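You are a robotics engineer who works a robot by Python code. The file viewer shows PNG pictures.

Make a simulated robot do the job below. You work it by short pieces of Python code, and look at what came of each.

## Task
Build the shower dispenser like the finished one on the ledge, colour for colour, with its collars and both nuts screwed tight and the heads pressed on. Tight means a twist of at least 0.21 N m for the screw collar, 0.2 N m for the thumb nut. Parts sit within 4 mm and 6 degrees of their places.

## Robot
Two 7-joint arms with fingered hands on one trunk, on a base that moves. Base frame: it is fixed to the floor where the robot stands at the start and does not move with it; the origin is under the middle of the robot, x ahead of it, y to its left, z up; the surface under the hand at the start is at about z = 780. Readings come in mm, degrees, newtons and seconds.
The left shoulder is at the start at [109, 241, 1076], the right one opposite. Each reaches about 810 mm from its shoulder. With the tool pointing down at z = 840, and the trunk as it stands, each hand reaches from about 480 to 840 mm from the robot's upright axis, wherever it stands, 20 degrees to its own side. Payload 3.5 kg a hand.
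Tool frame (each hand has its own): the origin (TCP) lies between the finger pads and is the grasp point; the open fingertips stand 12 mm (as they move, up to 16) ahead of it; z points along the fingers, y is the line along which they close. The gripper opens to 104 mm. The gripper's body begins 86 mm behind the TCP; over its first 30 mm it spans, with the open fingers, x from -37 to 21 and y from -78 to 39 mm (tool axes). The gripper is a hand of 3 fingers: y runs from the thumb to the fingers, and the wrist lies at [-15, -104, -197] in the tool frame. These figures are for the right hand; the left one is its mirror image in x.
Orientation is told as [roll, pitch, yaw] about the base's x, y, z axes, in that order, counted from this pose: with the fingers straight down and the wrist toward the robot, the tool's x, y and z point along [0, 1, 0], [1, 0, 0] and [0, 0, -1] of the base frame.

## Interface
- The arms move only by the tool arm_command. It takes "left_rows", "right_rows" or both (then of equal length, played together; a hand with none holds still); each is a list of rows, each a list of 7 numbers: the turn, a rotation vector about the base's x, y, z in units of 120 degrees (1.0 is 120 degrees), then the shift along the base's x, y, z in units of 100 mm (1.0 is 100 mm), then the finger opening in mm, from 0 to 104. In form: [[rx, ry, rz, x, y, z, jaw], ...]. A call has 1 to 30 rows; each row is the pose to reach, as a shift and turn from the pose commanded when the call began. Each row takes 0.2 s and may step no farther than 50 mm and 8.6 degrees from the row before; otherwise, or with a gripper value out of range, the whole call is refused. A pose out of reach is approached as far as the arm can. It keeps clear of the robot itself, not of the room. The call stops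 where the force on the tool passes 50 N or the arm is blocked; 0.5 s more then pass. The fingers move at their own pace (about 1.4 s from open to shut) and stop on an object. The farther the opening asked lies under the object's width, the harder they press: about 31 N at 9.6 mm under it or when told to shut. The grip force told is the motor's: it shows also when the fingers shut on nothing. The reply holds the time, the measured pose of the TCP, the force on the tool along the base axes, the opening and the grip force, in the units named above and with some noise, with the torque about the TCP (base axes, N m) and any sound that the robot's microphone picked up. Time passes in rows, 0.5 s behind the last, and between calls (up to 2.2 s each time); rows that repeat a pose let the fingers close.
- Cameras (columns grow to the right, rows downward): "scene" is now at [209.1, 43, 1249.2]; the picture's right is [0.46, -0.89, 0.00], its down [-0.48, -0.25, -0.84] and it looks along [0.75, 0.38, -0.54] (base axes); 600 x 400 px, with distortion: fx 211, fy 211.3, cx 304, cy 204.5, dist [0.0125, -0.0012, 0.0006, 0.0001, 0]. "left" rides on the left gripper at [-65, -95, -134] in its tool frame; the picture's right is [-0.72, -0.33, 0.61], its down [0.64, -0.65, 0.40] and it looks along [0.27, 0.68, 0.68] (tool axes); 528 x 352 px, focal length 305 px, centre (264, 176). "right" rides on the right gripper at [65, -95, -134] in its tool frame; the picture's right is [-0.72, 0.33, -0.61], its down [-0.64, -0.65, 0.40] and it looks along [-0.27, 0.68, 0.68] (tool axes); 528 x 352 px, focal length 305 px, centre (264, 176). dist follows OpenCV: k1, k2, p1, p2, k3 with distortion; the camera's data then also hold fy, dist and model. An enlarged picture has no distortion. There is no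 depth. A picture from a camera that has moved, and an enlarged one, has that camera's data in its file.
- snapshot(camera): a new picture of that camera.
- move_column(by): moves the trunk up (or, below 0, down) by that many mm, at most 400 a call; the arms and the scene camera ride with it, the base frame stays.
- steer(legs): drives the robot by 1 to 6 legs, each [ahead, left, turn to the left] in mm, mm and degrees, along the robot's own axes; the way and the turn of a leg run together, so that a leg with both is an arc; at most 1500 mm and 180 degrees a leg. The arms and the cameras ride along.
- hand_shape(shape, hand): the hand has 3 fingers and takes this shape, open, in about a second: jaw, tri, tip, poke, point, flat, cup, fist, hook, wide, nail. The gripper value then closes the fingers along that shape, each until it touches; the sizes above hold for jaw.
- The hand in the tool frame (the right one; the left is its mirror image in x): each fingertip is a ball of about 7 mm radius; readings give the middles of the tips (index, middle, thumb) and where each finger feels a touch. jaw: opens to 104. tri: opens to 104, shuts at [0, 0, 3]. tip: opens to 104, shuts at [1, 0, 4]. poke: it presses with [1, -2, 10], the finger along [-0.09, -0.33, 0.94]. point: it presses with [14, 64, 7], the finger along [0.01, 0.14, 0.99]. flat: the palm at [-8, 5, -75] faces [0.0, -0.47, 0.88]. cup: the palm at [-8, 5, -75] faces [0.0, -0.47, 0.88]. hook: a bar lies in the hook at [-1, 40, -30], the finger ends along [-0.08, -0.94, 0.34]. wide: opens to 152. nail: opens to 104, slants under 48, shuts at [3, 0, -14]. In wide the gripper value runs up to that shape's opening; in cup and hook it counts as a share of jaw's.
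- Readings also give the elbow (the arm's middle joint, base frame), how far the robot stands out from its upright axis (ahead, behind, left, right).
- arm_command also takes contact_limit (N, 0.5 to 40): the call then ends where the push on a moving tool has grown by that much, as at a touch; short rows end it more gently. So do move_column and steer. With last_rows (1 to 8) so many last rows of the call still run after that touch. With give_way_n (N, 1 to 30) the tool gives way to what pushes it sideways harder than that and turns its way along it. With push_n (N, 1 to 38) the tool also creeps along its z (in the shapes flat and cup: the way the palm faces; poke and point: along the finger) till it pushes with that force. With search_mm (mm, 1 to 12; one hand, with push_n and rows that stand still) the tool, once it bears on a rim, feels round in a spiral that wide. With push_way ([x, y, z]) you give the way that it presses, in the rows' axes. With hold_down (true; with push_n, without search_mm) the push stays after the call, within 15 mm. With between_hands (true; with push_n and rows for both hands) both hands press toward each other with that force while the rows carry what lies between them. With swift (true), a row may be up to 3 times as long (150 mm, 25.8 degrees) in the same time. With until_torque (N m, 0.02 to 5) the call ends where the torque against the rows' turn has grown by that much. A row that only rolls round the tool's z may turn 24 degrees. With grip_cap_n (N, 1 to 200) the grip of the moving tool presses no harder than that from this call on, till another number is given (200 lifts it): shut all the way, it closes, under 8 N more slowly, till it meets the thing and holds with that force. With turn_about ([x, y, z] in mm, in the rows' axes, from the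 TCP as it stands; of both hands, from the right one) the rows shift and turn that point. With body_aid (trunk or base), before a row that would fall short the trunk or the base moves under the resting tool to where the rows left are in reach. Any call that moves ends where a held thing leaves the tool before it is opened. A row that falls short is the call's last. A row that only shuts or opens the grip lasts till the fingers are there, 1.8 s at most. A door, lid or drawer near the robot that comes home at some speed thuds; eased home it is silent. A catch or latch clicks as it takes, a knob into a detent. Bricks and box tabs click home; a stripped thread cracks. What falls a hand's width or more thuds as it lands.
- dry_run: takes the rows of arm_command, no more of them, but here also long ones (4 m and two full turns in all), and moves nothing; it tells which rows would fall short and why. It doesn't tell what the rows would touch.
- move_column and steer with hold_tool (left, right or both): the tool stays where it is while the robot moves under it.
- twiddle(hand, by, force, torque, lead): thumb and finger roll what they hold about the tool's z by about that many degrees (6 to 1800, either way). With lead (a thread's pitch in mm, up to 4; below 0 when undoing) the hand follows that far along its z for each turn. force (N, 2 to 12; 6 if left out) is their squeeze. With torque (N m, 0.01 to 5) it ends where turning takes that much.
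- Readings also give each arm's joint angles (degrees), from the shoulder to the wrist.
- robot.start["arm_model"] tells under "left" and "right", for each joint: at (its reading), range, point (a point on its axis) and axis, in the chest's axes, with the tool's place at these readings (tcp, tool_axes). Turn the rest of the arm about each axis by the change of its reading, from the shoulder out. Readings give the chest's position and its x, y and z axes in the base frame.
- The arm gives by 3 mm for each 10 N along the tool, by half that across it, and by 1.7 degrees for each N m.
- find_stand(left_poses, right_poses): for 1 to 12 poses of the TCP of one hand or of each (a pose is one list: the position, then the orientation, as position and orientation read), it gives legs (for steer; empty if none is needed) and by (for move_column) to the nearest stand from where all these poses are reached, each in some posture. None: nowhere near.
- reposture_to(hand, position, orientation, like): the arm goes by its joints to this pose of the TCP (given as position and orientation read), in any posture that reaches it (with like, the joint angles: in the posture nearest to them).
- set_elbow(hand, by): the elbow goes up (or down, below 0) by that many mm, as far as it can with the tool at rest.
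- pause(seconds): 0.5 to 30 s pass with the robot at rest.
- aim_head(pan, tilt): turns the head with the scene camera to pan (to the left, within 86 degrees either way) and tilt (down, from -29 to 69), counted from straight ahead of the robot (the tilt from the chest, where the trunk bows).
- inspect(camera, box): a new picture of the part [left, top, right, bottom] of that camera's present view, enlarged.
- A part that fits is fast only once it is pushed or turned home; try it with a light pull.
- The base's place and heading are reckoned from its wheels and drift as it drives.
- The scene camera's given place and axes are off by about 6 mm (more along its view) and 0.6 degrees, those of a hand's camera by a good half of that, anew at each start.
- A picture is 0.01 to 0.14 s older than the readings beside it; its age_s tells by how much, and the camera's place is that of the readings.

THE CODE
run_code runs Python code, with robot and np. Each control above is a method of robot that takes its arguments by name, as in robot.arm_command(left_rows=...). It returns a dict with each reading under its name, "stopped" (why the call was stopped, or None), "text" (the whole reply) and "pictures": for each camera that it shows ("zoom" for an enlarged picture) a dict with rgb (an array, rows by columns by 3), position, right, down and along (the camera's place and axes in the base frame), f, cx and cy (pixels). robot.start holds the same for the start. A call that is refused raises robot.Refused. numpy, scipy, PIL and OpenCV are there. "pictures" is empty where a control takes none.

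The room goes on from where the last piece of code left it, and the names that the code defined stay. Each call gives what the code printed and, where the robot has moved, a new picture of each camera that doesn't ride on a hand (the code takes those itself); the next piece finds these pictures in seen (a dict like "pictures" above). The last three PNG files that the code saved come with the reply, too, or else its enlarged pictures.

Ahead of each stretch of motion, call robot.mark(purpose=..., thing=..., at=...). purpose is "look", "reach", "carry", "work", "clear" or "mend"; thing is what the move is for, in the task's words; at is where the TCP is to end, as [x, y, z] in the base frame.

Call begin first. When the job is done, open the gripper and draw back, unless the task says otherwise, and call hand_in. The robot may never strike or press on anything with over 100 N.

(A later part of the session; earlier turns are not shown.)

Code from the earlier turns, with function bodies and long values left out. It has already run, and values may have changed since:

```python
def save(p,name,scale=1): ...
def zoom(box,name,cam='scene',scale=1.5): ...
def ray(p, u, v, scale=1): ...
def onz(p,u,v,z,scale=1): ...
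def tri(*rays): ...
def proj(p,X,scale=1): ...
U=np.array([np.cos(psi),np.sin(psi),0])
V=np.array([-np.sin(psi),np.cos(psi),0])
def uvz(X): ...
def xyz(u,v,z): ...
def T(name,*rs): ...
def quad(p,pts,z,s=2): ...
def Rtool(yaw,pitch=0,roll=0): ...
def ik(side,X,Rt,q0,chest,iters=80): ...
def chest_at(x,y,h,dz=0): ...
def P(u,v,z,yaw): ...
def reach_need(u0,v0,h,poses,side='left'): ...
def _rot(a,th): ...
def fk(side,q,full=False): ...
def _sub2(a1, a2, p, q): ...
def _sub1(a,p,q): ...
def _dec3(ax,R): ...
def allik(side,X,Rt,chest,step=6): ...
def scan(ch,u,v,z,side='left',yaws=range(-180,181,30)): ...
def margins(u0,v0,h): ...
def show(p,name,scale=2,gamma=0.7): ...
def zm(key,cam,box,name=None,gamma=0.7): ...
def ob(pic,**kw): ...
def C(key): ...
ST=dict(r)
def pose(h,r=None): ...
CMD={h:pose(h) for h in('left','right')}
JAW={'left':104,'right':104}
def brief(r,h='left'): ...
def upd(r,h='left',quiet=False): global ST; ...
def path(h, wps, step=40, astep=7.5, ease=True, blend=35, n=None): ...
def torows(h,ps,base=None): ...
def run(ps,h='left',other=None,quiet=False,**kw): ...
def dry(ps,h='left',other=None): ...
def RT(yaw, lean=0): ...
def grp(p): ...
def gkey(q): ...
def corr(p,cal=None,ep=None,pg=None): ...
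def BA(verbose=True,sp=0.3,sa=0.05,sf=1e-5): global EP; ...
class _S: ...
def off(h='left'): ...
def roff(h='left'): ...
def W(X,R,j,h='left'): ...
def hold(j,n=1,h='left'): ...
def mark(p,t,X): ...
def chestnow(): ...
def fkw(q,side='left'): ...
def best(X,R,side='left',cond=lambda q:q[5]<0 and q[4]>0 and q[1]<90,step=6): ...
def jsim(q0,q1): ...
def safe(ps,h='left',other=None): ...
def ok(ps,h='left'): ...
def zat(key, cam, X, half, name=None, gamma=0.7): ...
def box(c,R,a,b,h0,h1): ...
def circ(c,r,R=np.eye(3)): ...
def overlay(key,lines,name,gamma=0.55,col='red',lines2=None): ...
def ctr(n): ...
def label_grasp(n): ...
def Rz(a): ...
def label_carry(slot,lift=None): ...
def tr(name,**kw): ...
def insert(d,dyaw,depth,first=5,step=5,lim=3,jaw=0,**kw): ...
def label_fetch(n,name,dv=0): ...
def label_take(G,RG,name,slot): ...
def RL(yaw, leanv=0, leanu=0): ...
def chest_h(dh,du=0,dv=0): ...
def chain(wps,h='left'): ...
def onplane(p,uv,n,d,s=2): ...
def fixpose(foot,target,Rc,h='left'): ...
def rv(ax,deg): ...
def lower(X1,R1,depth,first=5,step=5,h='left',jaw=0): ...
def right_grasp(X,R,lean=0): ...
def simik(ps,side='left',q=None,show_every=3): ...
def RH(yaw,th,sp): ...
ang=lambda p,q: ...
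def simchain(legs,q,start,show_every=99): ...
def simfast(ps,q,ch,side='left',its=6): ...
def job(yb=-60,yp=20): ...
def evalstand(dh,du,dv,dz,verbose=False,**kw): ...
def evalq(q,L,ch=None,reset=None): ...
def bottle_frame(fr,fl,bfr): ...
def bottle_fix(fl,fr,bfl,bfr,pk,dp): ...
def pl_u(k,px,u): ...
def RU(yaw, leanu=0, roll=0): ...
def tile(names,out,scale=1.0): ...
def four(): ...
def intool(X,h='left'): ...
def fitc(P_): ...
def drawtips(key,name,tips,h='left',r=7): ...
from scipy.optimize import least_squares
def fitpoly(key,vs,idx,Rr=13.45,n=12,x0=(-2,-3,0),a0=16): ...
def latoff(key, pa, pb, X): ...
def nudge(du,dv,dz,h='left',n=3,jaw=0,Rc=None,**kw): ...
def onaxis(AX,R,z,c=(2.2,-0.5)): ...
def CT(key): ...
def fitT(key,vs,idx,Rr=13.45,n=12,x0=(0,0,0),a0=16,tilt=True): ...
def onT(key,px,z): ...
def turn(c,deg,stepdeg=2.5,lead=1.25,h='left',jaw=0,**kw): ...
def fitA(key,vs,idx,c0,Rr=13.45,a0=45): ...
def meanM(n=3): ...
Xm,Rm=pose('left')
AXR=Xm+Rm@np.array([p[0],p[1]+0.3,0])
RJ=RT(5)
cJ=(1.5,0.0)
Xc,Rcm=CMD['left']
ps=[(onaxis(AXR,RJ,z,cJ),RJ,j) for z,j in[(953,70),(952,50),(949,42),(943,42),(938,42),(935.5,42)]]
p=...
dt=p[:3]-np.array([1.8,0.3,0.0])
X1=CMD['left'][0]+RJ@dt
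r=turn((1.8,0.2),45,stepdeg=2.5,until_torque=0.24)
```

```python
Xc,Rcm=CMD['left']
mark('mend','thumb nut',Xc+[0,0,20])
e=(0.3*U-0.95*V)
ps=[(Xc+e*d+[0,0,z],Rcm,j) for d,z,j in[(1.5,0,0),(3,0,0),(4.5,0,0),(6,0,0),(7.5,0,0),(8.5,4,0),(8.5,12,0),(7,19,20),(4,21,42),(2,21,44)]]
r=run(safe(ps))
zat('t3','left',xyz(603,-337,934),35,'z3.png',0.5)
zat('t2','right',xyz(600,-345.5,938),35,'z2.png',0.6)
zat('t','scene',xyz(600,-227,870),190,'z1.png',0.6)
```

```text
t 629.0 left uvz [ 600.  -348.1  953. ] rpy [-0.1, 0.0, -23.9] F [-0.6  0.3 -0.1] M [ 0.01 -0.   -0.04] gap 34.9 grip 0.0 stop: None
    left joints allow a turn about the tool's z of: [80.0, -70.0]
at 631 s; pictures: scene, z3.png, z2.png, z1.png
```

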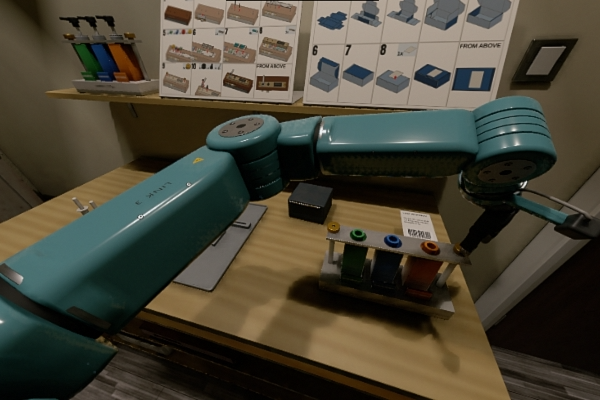

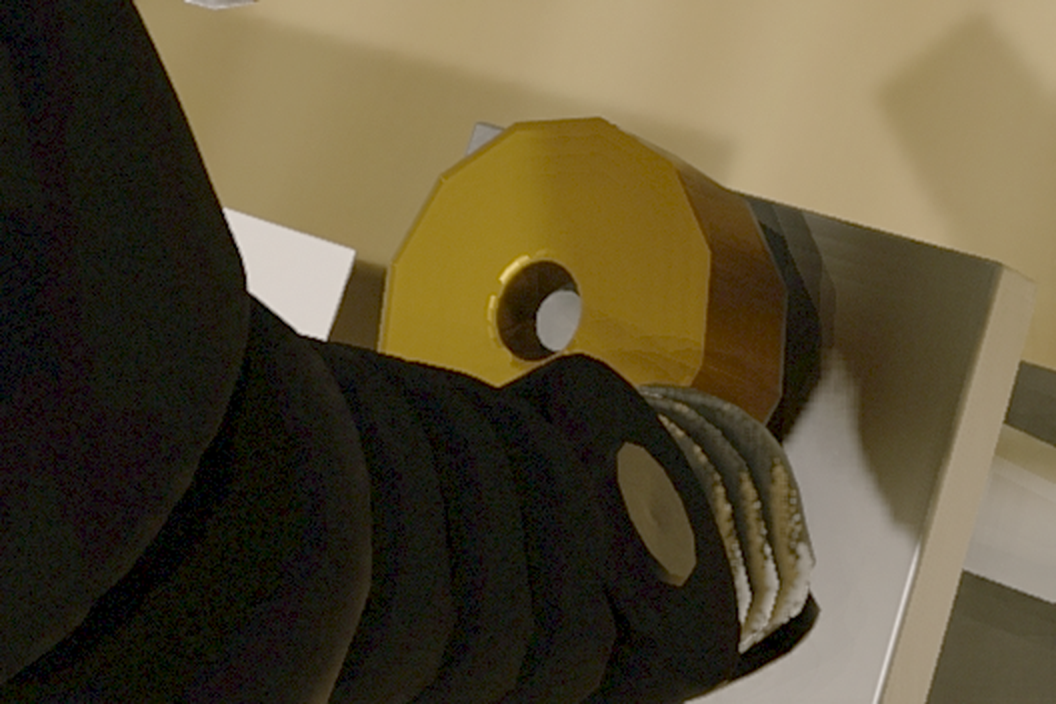

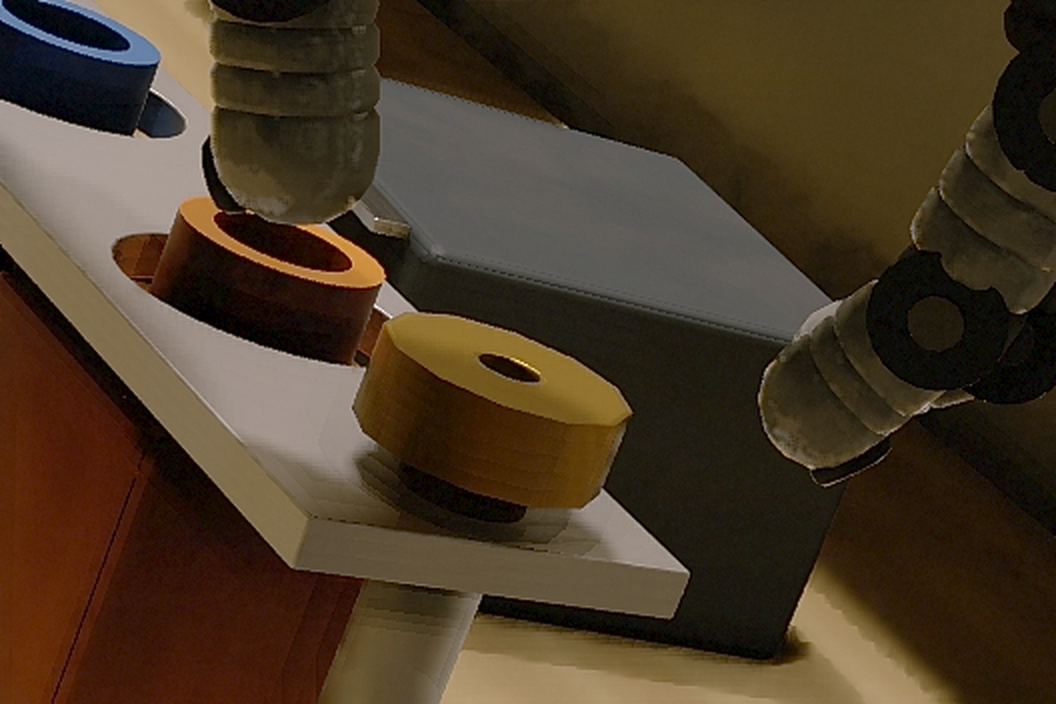

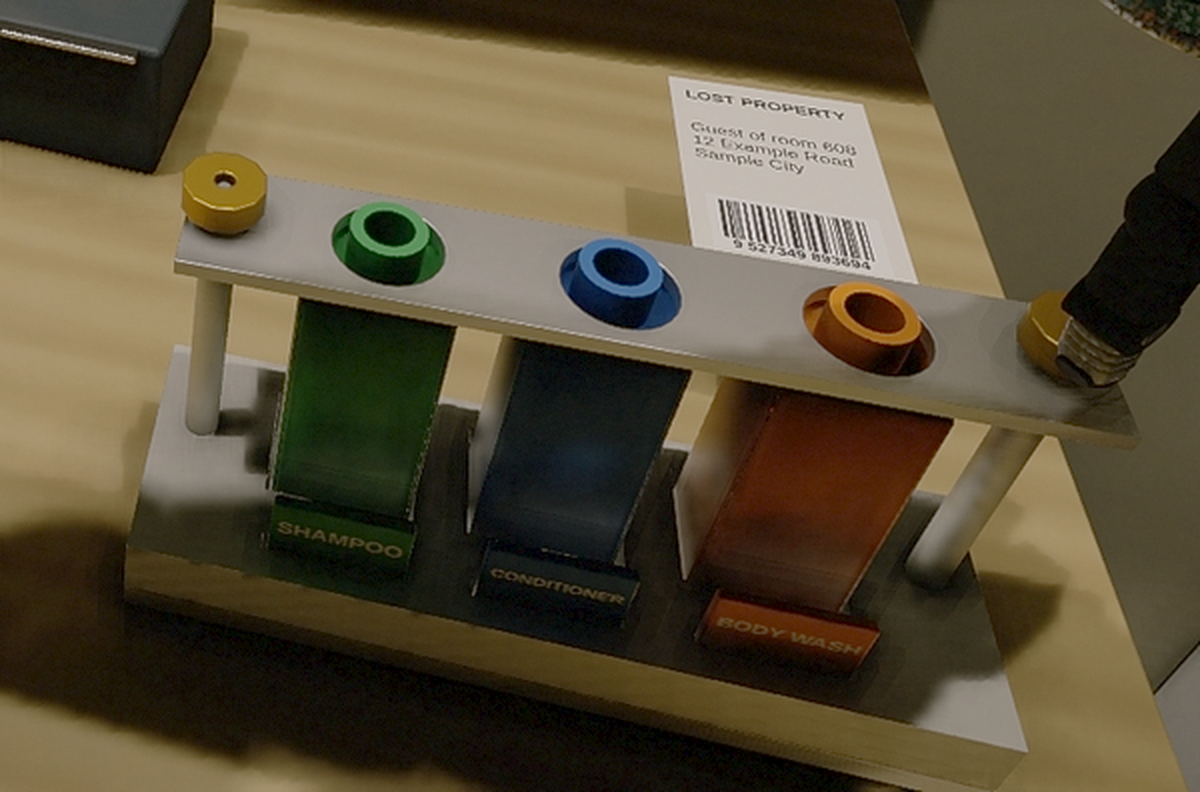

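```python
p=fitT('t3',[(379,356),(390,262),(440,180),(516,124),(600,118),(672,164),(709,253),(702,362)],range(8),x0=(10,-5,20),a0=20)
print('abs angle',(np.degrees(p[5])-(ST['left_orientation'][2]-16.3))%30)
Xm,Rm=pose('left'); AXR=Xm+Rm@np.array([p[0],p[1],p[2]]); print(uvz(AXR))
tr('nut2',t3=(539,311),t2=(509,367))
for n_,px,z in [('nutL',(224,179),934.7),('g',(389,228),927),('b',(621,266),927),('o',(875,312),927)]: print(n_,uvz(onz(C('t'),*px,z,2)).round(1))
```

```text
tool pos [ 9.9 -2.9 24.7] tilt [-0.5  1.6] ang 18.7 rms 1.6
abs angle 28.949538054277454
[ 604.2  -338.71  928.28]
nut2 [ 602.67 -339.59  934.07] [0.4, 0.4]
nutL [ 598.6 -101.1  934.7]
g [ 598.4 -152.3  927. ]
b [ 600.2 -219.4  927. ]
o [ 600.2 -287.7  927. ]
at 631 s; pictures: none, as the robot has not moved
```

```python
AXR=xyz(602.7,-339.6,0); RJ=RT(-30); cJ=(0.8,0.3)
CMD['left']=(pose('left')[0],CMD['left'][1])
mark('mend','thumb nut',onaxis(AXR,RJ,933.3,cJ))
ps=path('left',[(onaxis(AXR,RJ,949,cJ),RJ,42),(onaxis(AXR,RJ,934.5,cJ),RJ,42)],step=12,astep=6,blend=6)
r=run(safe(ps))
zat('t3','left',xyz(602.7,-339.6,934),35,'z3.png',0.5)
zat('t2','right',xyz(600,-345.5,938),35,'z2.png',0.6)
```

```text
t 632.1 left uvz [ 603.3 -340.4  935.7] rpy [0.2, 0.3, -13.9] F [0.7 0.1 0.5] M [-0.03 -0.    0.01] gap 41.9 grip 0.0 stop: None
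    left joints allow a turn about the tool's z of: [90.0, -70.0]
at 633 s; pictures: scene, z3.png, z2.png
```

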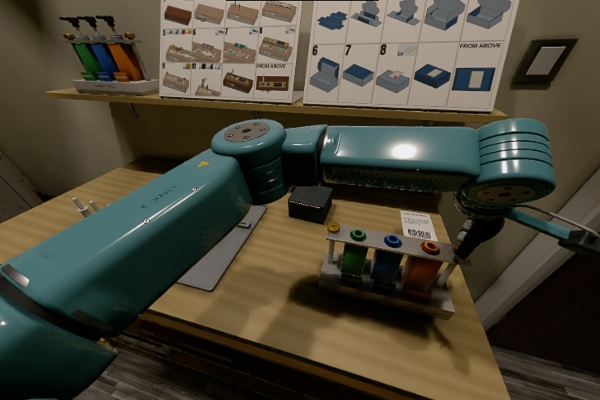

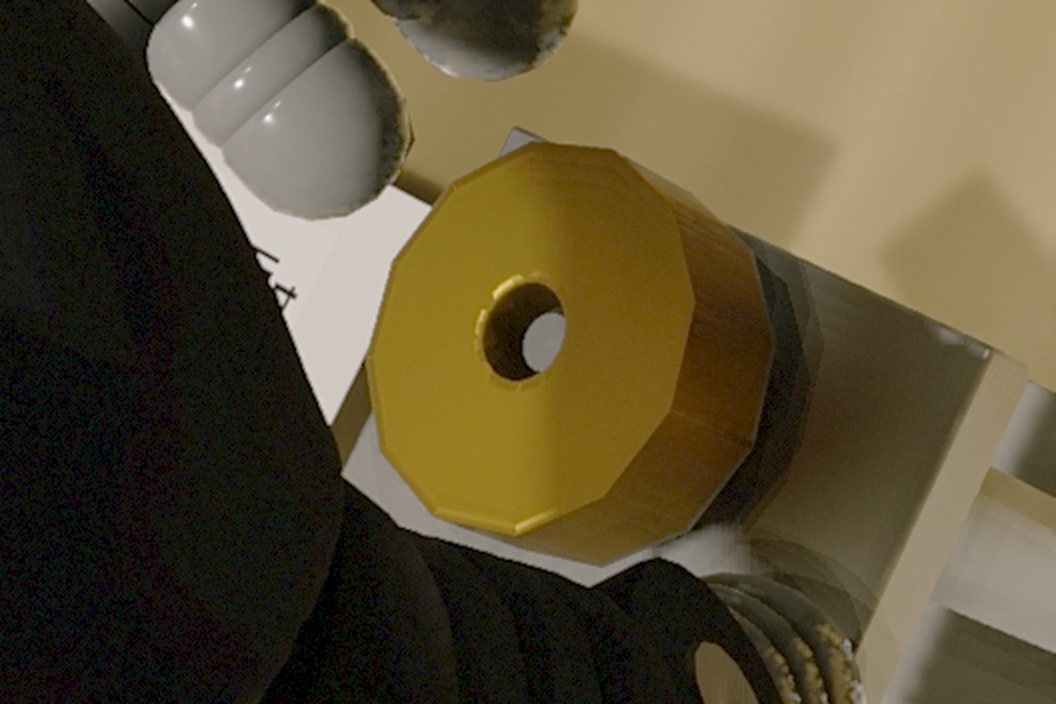

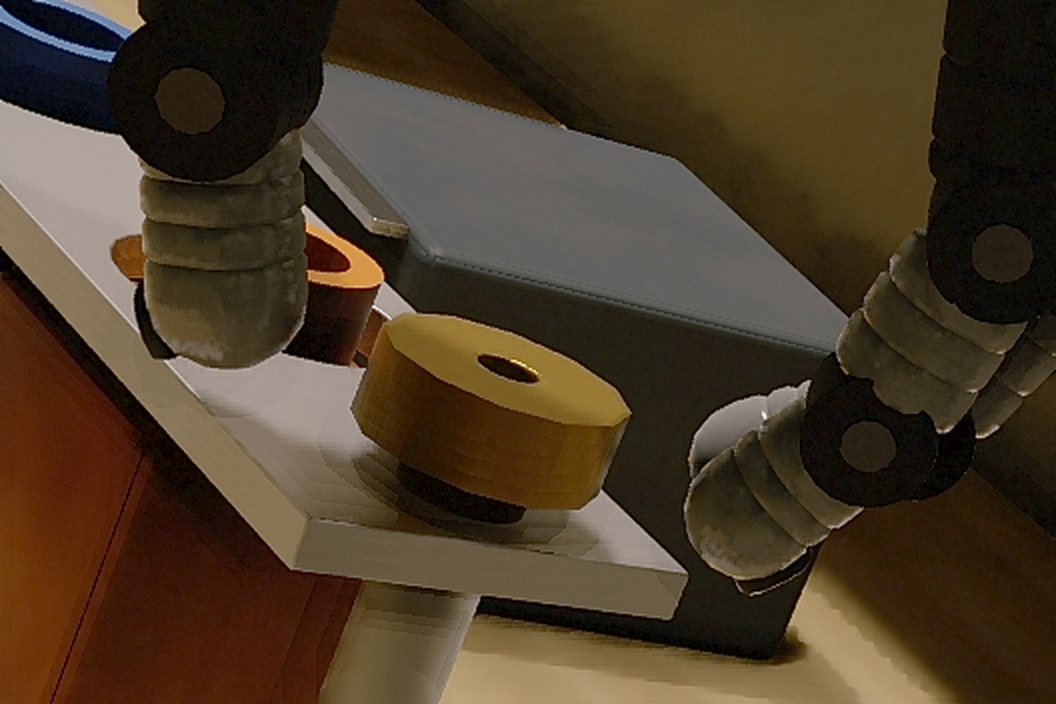

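```python
p=fitT('t3',[(367,360),(391,264),(452,183),(533,142),(612,149),(675,207),(695,302),(671,410),(601,497),(517,535),(435,517),(380,453)],range(12),a0=28)
print('abs angle',(np.degrees(p[5])-(ST['left_orientation'][2]-16.3))%30, onT('t3',(524,331),2.0))
c=(p[:3]+onT('t3',(524,331),2.0))/2
dt=c-np.array([0.7,0.0,0.0]); print(dt); assert np.abs(dt).max()<4
X1=CMD['left'][0]+RJ@dt
r=run(safe([(X1,RJ,38),(X1,RJ,34),(X1,RJ,34)]),quiet=True)
r=run(hold(0,1),grip_cap_n=26)
print(ST['left_fingertips'])
def tc():
    T_=np.array([t for t in ST['left_touch'] if t is not None],float)
    if len(T_)<3: print('touch',ST['left_touch']); return None
    s=least_squares(lambda q:np.linalg.norm(T_[:,:2]-q[:2],axis=1)-q[2],[1,0,13]).x; print('touch centre',s.round(1)); return s
tc()
zat('t3','left',xyz(602.7,-339.6,934),35,'z3.png',0.5)
```

```text
tool pos [ 0.4 -2.3  2. ] tilt [0.2 0.1] ang 28.6 rms 1.0
abs angle 28.817445491520424 [ 0.4  -2.25  2.  ]
[-0.28 -2.27  2.01]
t 637.8 left uvz [ 600.4 -342.4  933. ] rpy [0.1, 0.2, -14.0] F [-0.5 -1.8  0.3] M [-0.03 -0.01 -0.03] gap 17.8 grip 26.0 stop: None
    left_mean force: [1.19, -0.95, 0.22]
    left_touch: [[-6.6, 10.7, 4.8], [9.6, 12.5, 4.0], [1.0, -12.2, 2.0]]
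    right_mean force: [-0.27, -0.01, 0.01]
    left joints allow a turn about the tool's z of: [100.0, -70.0]
[[-9.5, 14.3, 4.1], [11.4, 16.9, 3.8], [0.0, -16.3, 2.2]]
touch centre [ 2.7  1.1 13.4]
at 638 s; pictures: scene, z3.png
```

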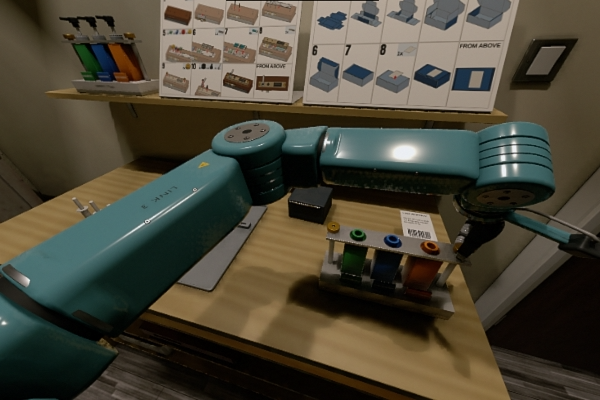

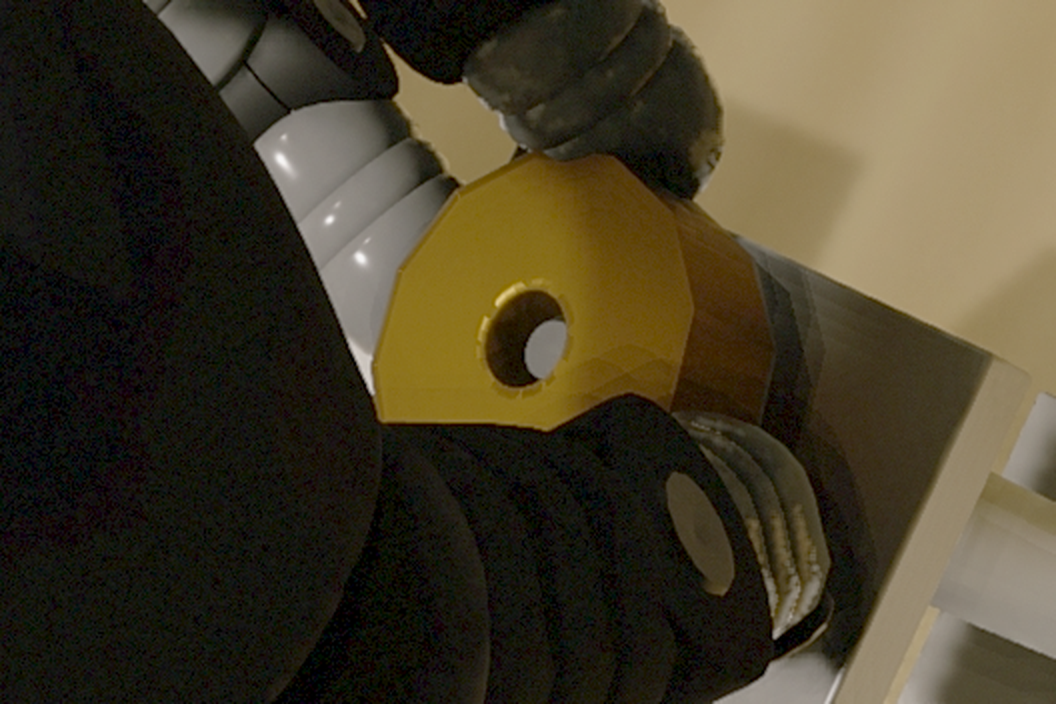

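```python
print(onT('t3',(526,338),-0.5))
X1=CMD['left'][0]+RJ@np.array([2.2,0.4,0])
r=run(safe([(CMD['left'][0],RJ,33),(X1,RJ,33),(X1,RJ,33),(X1,RJ,33)]))
zat('t3','left',xyz(602.7,-339.6,934),35,'z3.png',0.5)
```

```text
[ 2.29 -0.59 -0.5 ]
t 641.8 left uvz [ 601.7 -337.3  933.5] rpy [0.1, 0.3, -13.9] F [-0.1  0.  -0.1] M [0.01 0.03 0.  ] gap 34.2 grip 0.1 stop: None
    left_mean force: [0.3, -0.03, 0.02]
    right_mean force: [-0.12, -0.24, 0.21]
    left joints allow a turn about the tool's z of: [100.0, -70.0]
at 642 s; pictures: scene, z3.png
```

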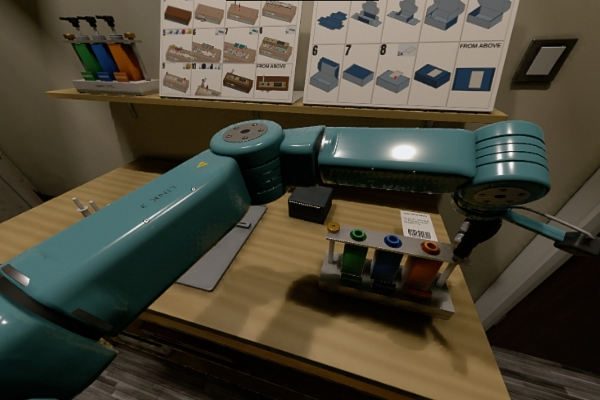

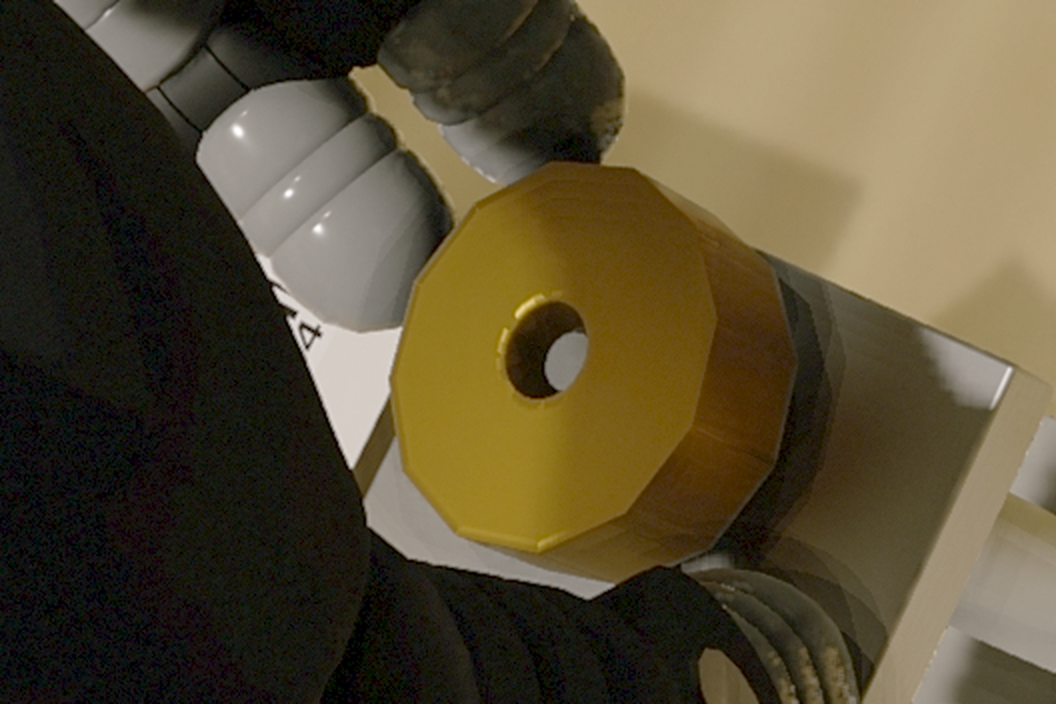

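```python
c=onT('t3',(546,350),0.0); print(c)
dt=(c-np.array([-0.3,-0.3,0.0]))*np.array([0.6,0.6,0]); print(dt)
X1=CMD['left'][0]+RJ@dt
r=run(safe([(X1,RJ,33),(X1,RJ,33)]))
r=run(hold(0,1),grip_cap_n=26)
print(ST['left_fingertips']); tc()
zat('t3','left',xyz(602.7,-339.6,934),35,'z3.png',0.5)
```

```text
[-1.42 -0.33  0.  ]
[-0.67 -0.02  0.  ]
t 644.5 left uvz [ 601.7 -337.3  933.5] rpy [0.1, 0.3, -13.9] F [-0.4  0.   0.1] M [ 0.02 -0.02  0.03] gap 34.2 grip 0.1 stop: None
    left joints allow a turn about the tool's z of: [90.0, -70.0]
t 645.7 left uvz [ 602.  -337.3  933.2] rpy [0.2, 0.3, -13.9] F [ 1.5  1.3 -0.5] M [ 0.02 -0.01  0.  ] gap 18.4 grip 19.1 stop: None
    left_mean force: [0.69, 0.33, 0.67]
    left_touch: [[-5.3, 13.9, 4.2], [6.9, 12.2, 3.5], [-0.5, -11.8, 3.2]]
    right_mean force: [0.11, -0.19, -0.19]
    left joints allow a turn about the tool's z of: [90.0, -70.0]
[[-6.6, 17.7, 3.4], [11.9, 14.9, 4.1], [0.9, -17.2, 3.7]]
touch centre [-0.8  1.4 13.2]
at 646 s; pictures: scene, z3.png
```

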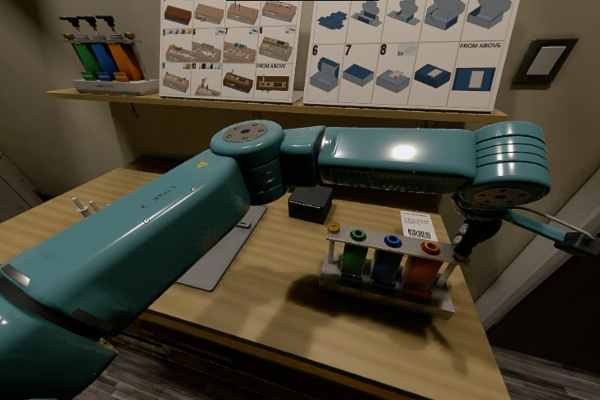

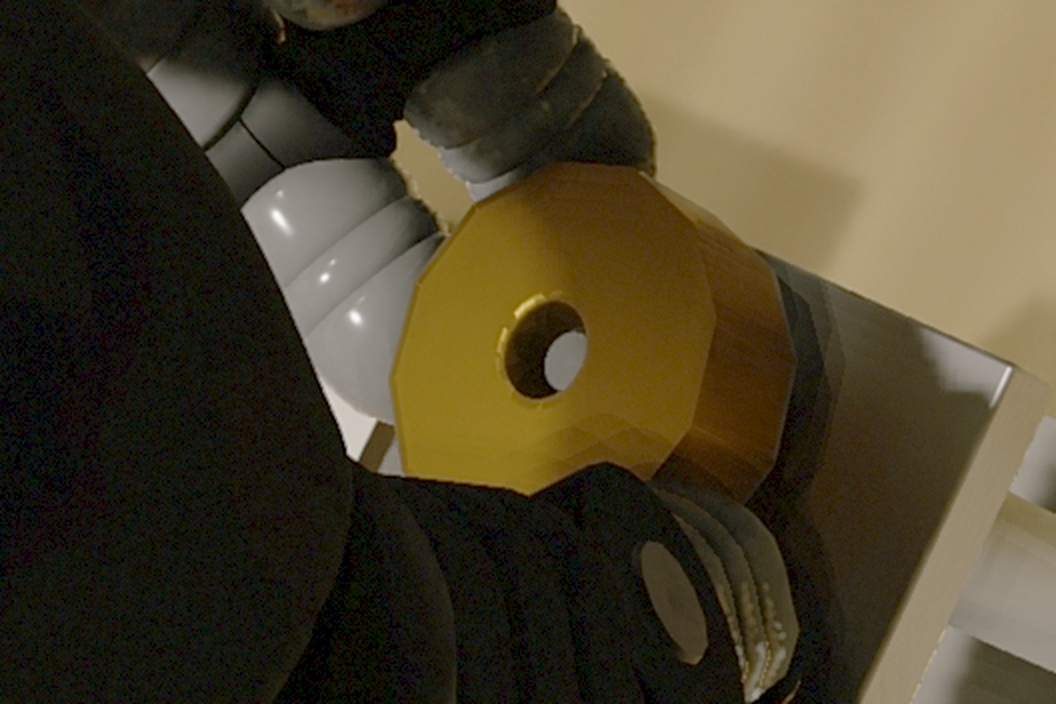

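```python
def axisM(m,c):
    Rm=pose('left')[1]; r_=uvz(Rm@np.array([c[0],c[1],0.]))/1000; M=m[2]-(r_[0]*m[4]-r_[1]*m[3]); print('axis torque %.3f'%M,'F tool',(Rm.T@(m[3]*U+m[4]*V)).round(1)); return M
mark('work','thumb nut',pose('left')[0])
r=turn((-0.5,0.5),7,stepdeg=1.75,until_torque=0.26)
m=meanM(2); c=tc(); print(ST['left_fingertips'],ST['left_gripper_force'],ST['left_finger_gap']); axisM(m,c)
zat('t3','left',xyz(602.7,-339.6,934),35,'z3.png',0.5)
```

```text
t 647.4 left uvz [ 603.9 -336.6  932.9] rpy [0.2, 0.1, -20.2] F [3.2 3.7 1.4] M [-0.02 -0.07  0.13] gap 14.5 grip 26.3 stop: None
    left_touch: [[-9.1, 12.6, 4.0], [7.1, 9.3, 4.0], [-1.7, -11.9, 4.1]]
    left joints allow a turn about the tool's z of: [90.0, -70.0]
M,F [-0.03 -0.01  0.01  2.96  2.47 -0.45] [0.01 0.02]
touch centre [-1.5  1.4 12.9]
[[-5.6, 16.9, 4.4], [10.6, 13.1, 4.3], [-1.5, -17.0, 3.4]] 25.9 14.9
axis torque 0.009 F tool [3.8 0.9 0. ]
at 649 s; pictures: scene, z3.png
```

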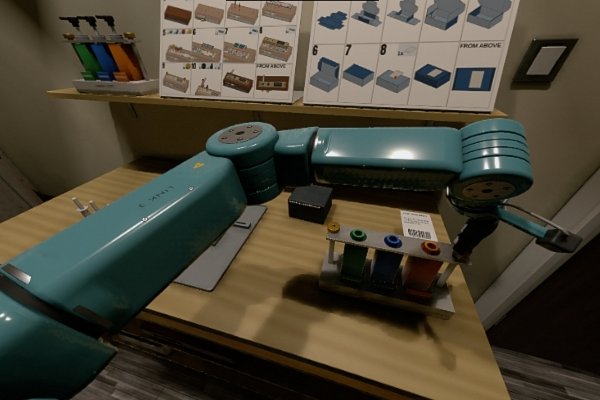

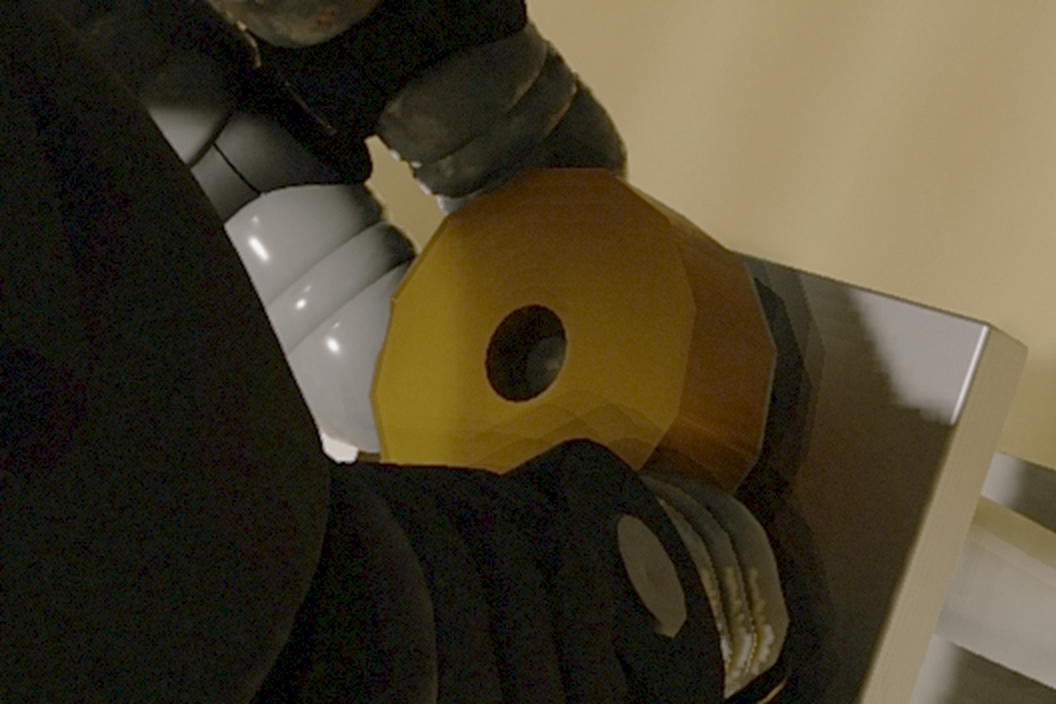

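```python
p=fitA('t3',[(371,396),(391,301),(446,219),(524,169),(607,170),(670,222),(696,315),(676,419)],range(8),(526,353),a0=24)
print('abs angle',(np.degrees(p[3])-(ST['left_orientation'][2]-16.3))%30)
```

```text
tool pos [-2.  -0.3  0.8] ang 25.4 rms 1.7
abs angle 2.21614359709033
at 649 s; pictures: none, as the robot has not moved
```

```python
def turn2(c,deg,shift=(0,0),stepdeg=2.5,lead=1.25,h='left',jaw=0,**kw):
    Xc,Rcm=CMD[h]; A_=Xc+Rcm@np.array([c[0],c[1],0.]); n=int(round(abs(deg)/stepdeg)); ps=[]
    for k in range(1,n+1):
        a=deg*k/n; Rr_=Rz(-a); sh=Rcm@np.array([shift[0],shift[1],0.])*min(1,k/3)
        ps.append((A_+Rr_@(Xc+sh-A_)-np.array([0,0,lead*a/360]),Rr_@Rcm,jaw))
    return run(safe(ps,h),h,**kw)
r=turn2((0,0.3),14,shift=(-1.0,0),until_torque=0.24)
c=tc(); print(ST['left_fingertips']); axisM(np.r_[uvz(ST['left_moment']),uvz(ST['left_force'])],c)
zat('t3','left',xyz(602.7,-339.6,934),35,'z3.png',0.5)
```

```text
t 652.5 left uvz [ 603.7 -336.6  932.4] rpy [0.2, 0.0, -34.4] F [ 4.8  4.  -0.2] M [-0.03 -0.02  0.17] gap 14.8 grip 25.8 stop: None
    left_touch: [[-4.9, 13.4, 3.6], [8.5, 10.4, 2.6], [-2.5, -12.1, 3.1]]
    left joints allow a turn about the tool's z of: [70.0, -90.0]
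touch centre [-0.7  0.9 13.2]
[[-5.0, 17.7, 4.2], [12.1, 11.3, 3.2], [-2.1, -17.5, 3.4]]
axis torque 0.164 F tool [ 6.3 -0.   0. ]
at 653 s; pictures: scene, z3.png
```

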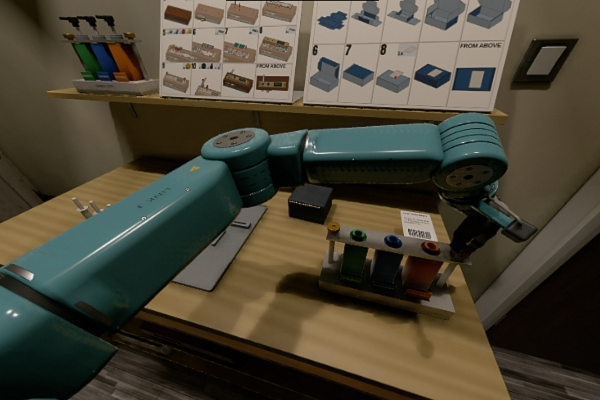

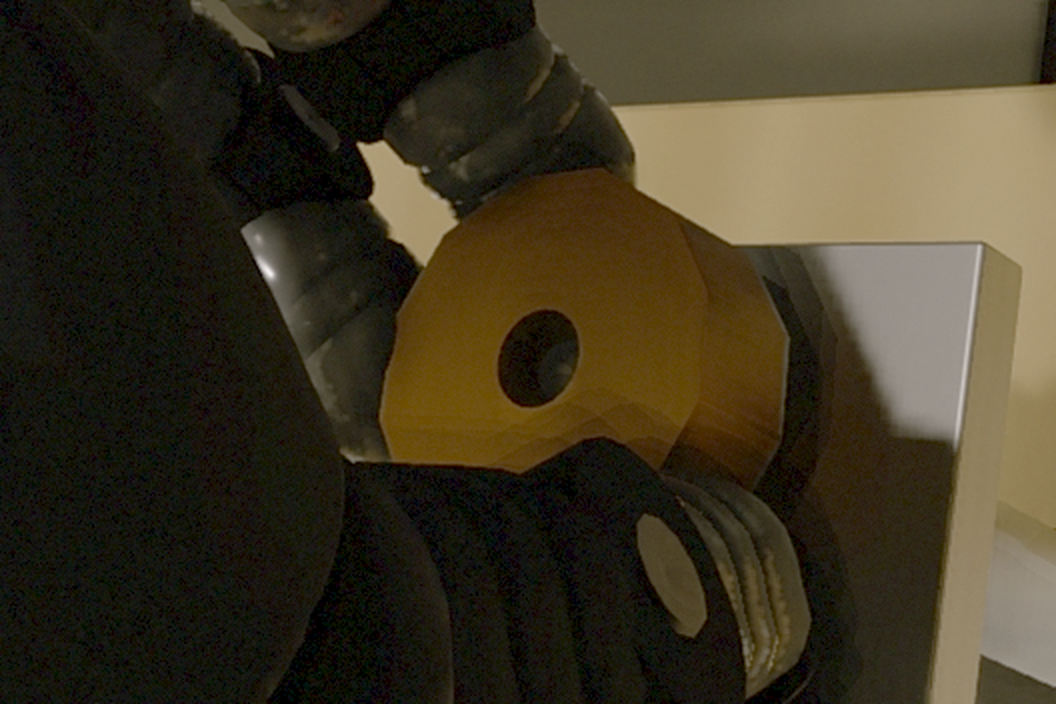

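```python
p=fitA('t3',[(380,417),(398,317),(449,231),(524,177),(603,168),(672,213),(707,298),(699,402)],range(8),(539,358),a0=22)
print('abs angle',(np.degrees(p[3])-(ST['left_orientation'][2]-16.3))%30)
m=meanM(2); axisM(m,(-1,0.5))
```

```text
tool pos [-1.7 -0.1  1. ] ang 20.1 rms 1.3
abs angle 10.796414961145913
M,F [-0.04 -0.04  0.09  3.42  1.92 -0.25] [0.07 0.11]
axis torque 0.087 F tool [3.9 0.7 0. ]
at 656 s; pictures: scene
```

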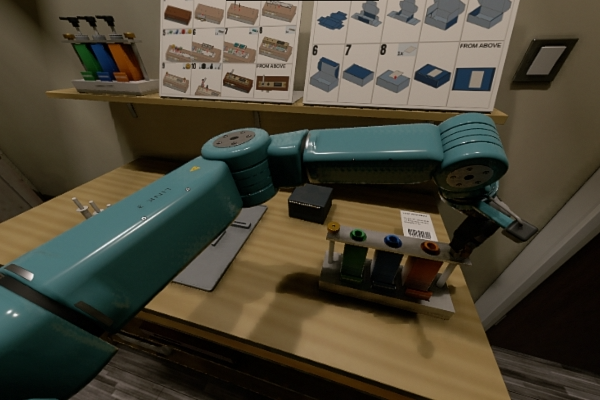

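```python
r=turn2((0,0.3),15,shift=(-0.5,0),until_torque=0.18)
c=tc(); print(ST['left_fingertips']); axisM(np.r_[uvz(ST['left_moment']),uvz(ST['left_force'])],c)
zat('t3','left',xyz(602.7,-339.6,934),35,'z3.png',0.5)
```

```text
t 659.5 left uvz [ 601.3 -338.9  932.7] rpy [0.2, -0.2, -49.8] F [-1.8 -0.3  0. ] M [-0.02  0.01 -0.08] gap 14.1 grip 25.9 stop: None
    left_touch: [[-3.5, 12.3, 3.4], [9.8, 11.1, 4.8], [2.0, -12.0, 2.7]]
    left joints allow a turn about the tool's z of: [60.0, -100.0]
touch centre [ 2.2  0.8 12.8]
[[-5.8, 14.7, 4.0], [12.2, 14.7, 5.3], [1.8, -17.5, 3.0]]
axis torque -0.080 F tool [-1.7 -0.4 -0. ]
at 660 s; pictures: scene, z3.png
```

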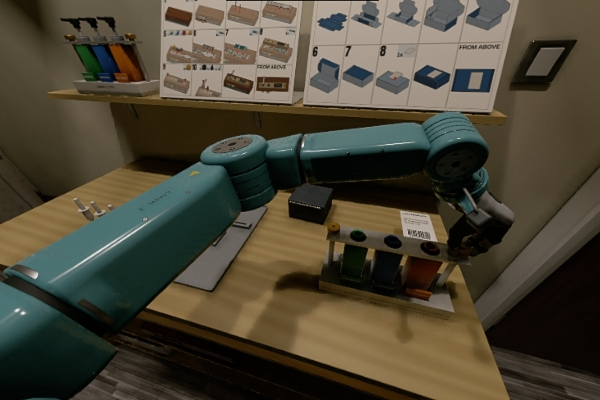

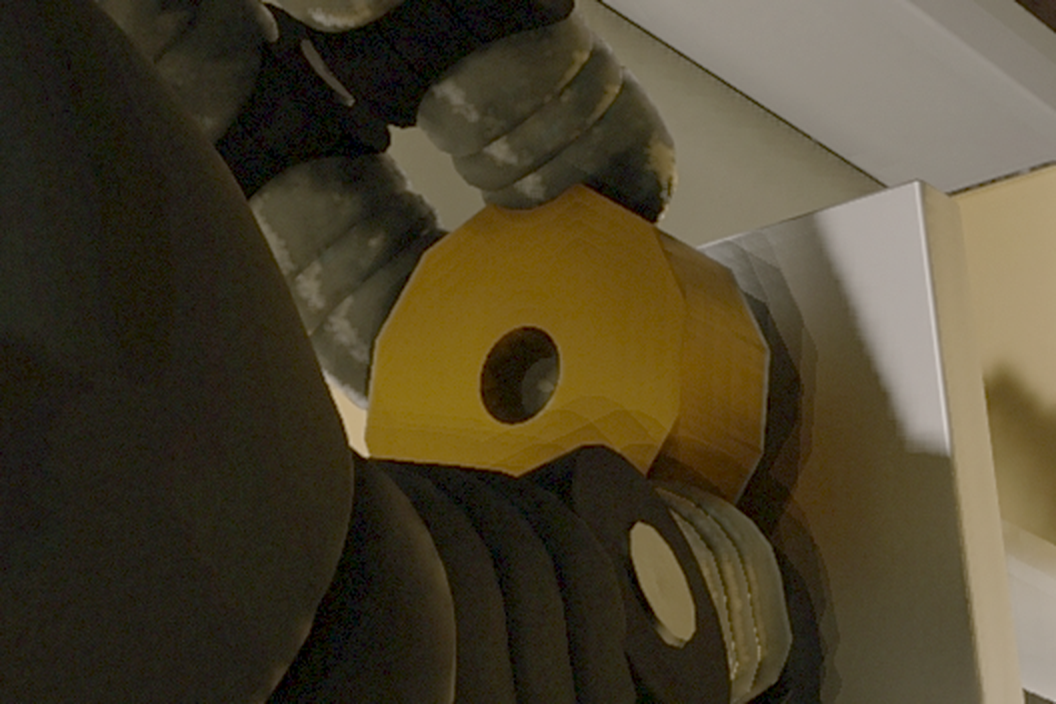

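```python
p=fitA('t3',[(364,448),(374,348),(422,256),(579,184),(654,226),(686,306),(679,412)],[0,1,2,4,5,6,7],(520,375),a0=15)
print('abs angle',(np.degrees(p[3])-(ST['left_orientation'][2]-16.3))%30)
```

```text
tool pos [ 2.  -1.6 -0.4] ang 16.6 rms 2.4
abs angle 22.690213196668154
at 660 s; pictures: none, as the robot has not moved
```

```python
m=meanM(2); axisM(m,(2,0.5))
r=turn2((1.5,0.3),14,shift=(0.6,0),until_torque=round(0.26-m[2],2))
c=tc(); print(ST['left_fingertips']); axisM(np.r_[uvz(ST['left_moment']),uvz(ST['left_force'])],c)
m=meanM(1)
zat('t3','left',xyz(602.7,-339.6,934),35,'z3.png',0.5)
```

```text
M,F [-0.    0.01 -0.14  0.53 -0.68  0.15] [-0.12 -0.15]
axis torque -0.133 F tool [0.2 0.8 0. ]
t 664.3 left uvz [ 602.3 -338.9  933. ] rpy [0.0, -0.1, -63.6] F [ 4.4 -0.6  0. ] M [-0.01  0.    0.  ] gap 14.3 grip 25.9 stop: None
    left_touch: [[-5.8, 12.9, 3.9], [9.0, 11.6, 4.3], [-2.8, -12.2, 2.3]]
    left joints allow a turn about the tool's z of: [50.0, -120.0]
touch centre [ 0.6  0.9 13.6]
[[-6.3, 16.4, 3.9], [11.4, 14.8, 3.6], [-4.2, -16.8, 3.7]]
axis torque -0.003 F tool [4.3 1.3 0. ]
M,F [-0.04  0.02 -0.02  3.08 -0.17  0.2 ] [-0.02]
at 665 s; pictures: scene, z3.png
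```

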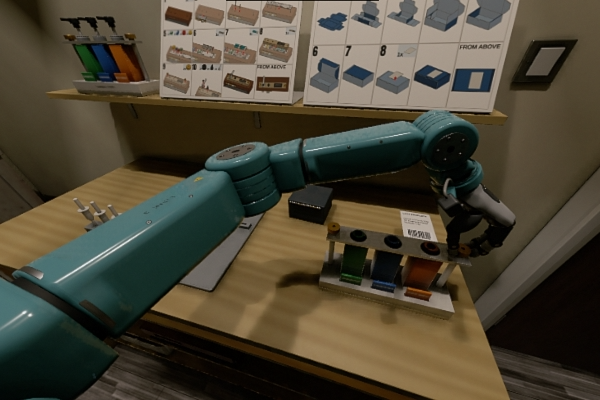

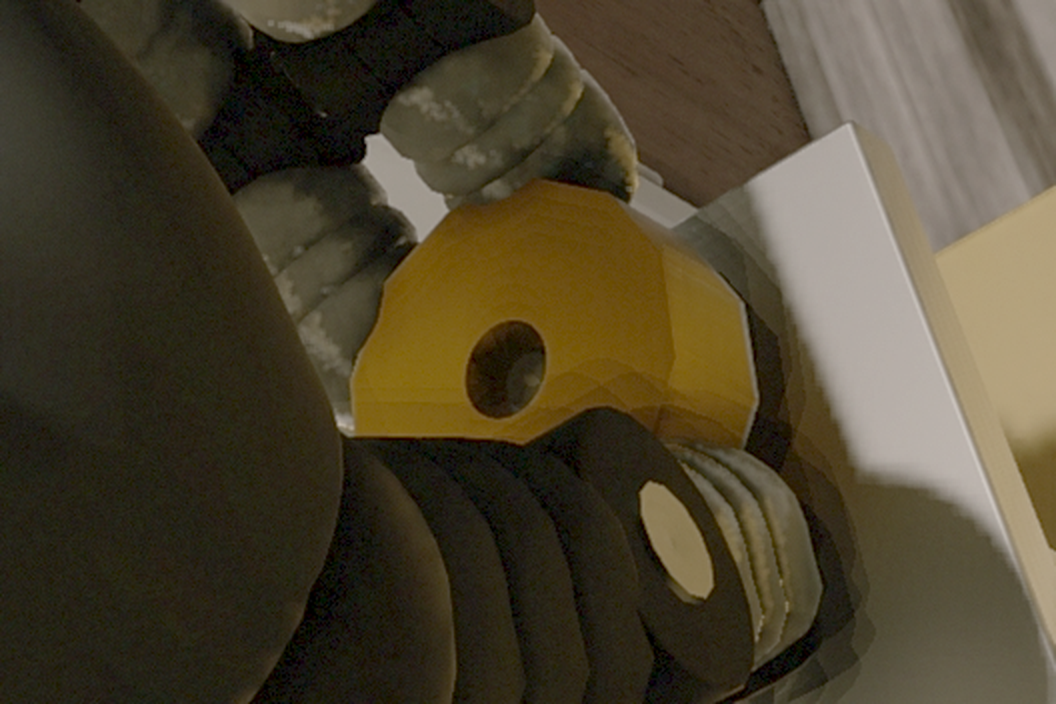

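```python
p=fitA('t3',[(351,385),(386,284),(452,209),(538,181),(612,193),(663,256),(675,362)],range(7),(506,369),a0=33)
print('abs angle',(np.degrees(p[3])-(ST['left_orientation'][2]-16.3))%30)
```

```text
tool pos [ 0.3 -1.5 -0. ] ang 34.5 rms 3.0
abs angle 24.372049535250355
at 665 s; pictures: none, as the robot has not moved
```

```python
r=turn2((1.0,0.3),20,shift=(0.0,0),stepdeg=2.5,until_torque=0.25)
c=tc(); print(ST['left_fingertips']); axisM(np.r_[uvz(ST['left_moment']),uvz(ST['left_force'])],c if c is not None else (0,0))
m=meanM(1)
zat('t3','left',xyz(602.7,-339.6,934),35,'z3.png',0.5)
```

```text
t 669.0 left uvz [ 601.3 -337.9  932.7] rpy [0.1, -0.2, -83.5] F [ 1.5 -1.9  0.1] M [-0.01 -0.01  0.22] gap 14.3 grip 26.1 stop: None
    left_touch: [[-5.2, 12.0, 3.6], [9.9, 10.9, 3.9], [0.3, -12.7, 3.1]]
    left joints allow a turn about the tool's z of: [30.0, -140.0]
touch centre [ 1.6  0.5 13.3]
[[-6.5, 15.3, 3.8], [11.3, 13.4, 3.3], [-0.8, -17.0, 3.0]]
axis torque 0.222 F tool [1.8 1.6 0. ]
M,F [-0.03 -0.01  0.22  1.47 -2.83 -0.5 ] [0.22]
at 670 s; pictures: scene, z3.png
```

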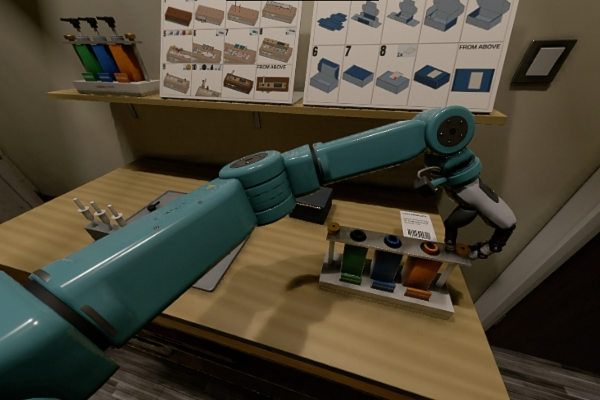

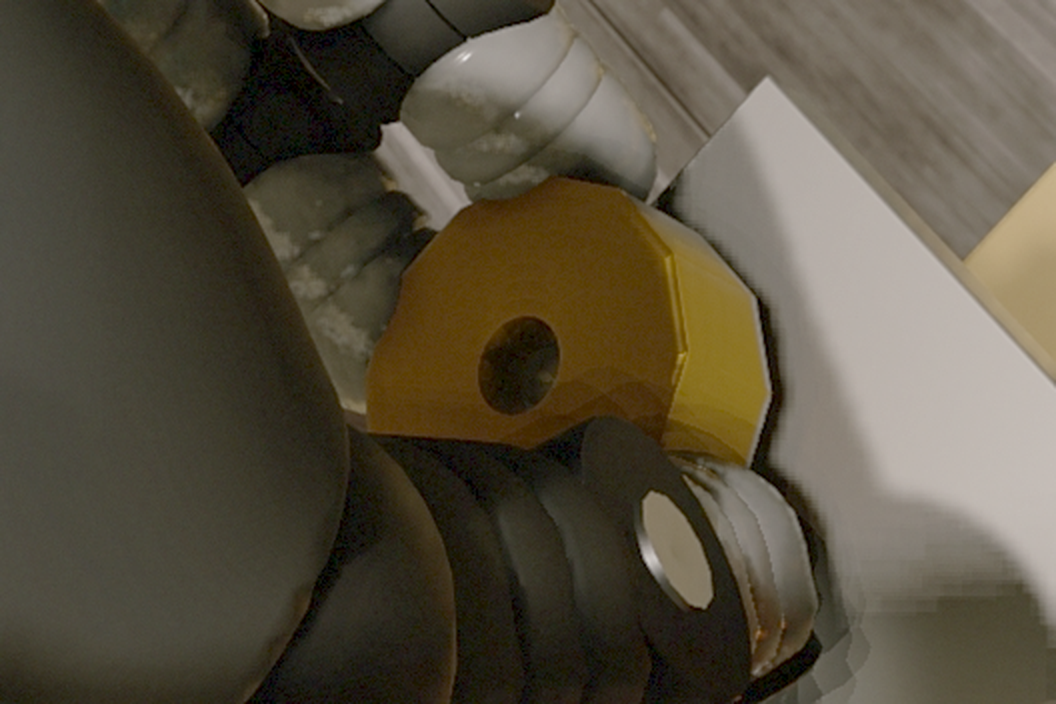

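```python
p=fitA('t3',[(365,378),(402,276),(468,204),(551,177),(624,191),(673,255),(686,357)],range(7),(519,365),a0=33)
print('abs angle',(np.degrees(p[3])-(ST['left_orientation'][2]-16.3))%30)
m=meanM(2)
r=turn2((1.0,0.3),15,shift=(0.0,0),stepdeg=2.5,until_torque=round(max(0.29-m[2],0.05),2))
c=tc(); print(ST['left_fingertips']); axisM(np.r_[uvz(ST['left_moment']),uvz(ST['left_force'])],c if c is not None else (0,0))
m=meanM(3)
zat('t3','left',xyz(602.7,-339.6,934),35,'z3.png',0.5)
```

```text
tool pos [ 1.4 -0.8  1.3] ang 35.0 rms 2.8
abs angle 14.679411865367484
M,F [ 0.01  0.01  0.27 -0.81  0.6   0.85] [0.26 0.28]
t 674.9 left uvz [ 601.8 -337.7  931.9] rpy [0.4, -0.1, -96.4] F [-0.3  0.7 -0.7] M [-0.03  0.01  0.28] gap 14.3 grip 25.9 stop: stopped in row 6 (left hand): the torque grew by the amount asked; the commanded pose is now the measured one
    left_touch: [[-3.9, 12.5, 4.5], [9.2, 11.5, 4.3], [0.8, -13.1, 2.8]]
    left joints allow a turn about the tool's z of: [10.0, -150.0]
    stopped in row 6 (left hand): the torque grew by the amount asked; the commanded pose is now the measured one
touch centre [ 1.8  0.3 13.4]
[[-6.5, 15.3, 3.8], [11.3, 13.4, 3.3], [-0.2, -17.1, 2.7]]
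axis torque 0.279 F tool [-0.6 -0.5 -0. ]
M,F [-0.01  0.03  0.26 -0.88  0.67  0.47] [0.25 0.28 0.25]
at 677 s; pictures: scene, z3.png
```

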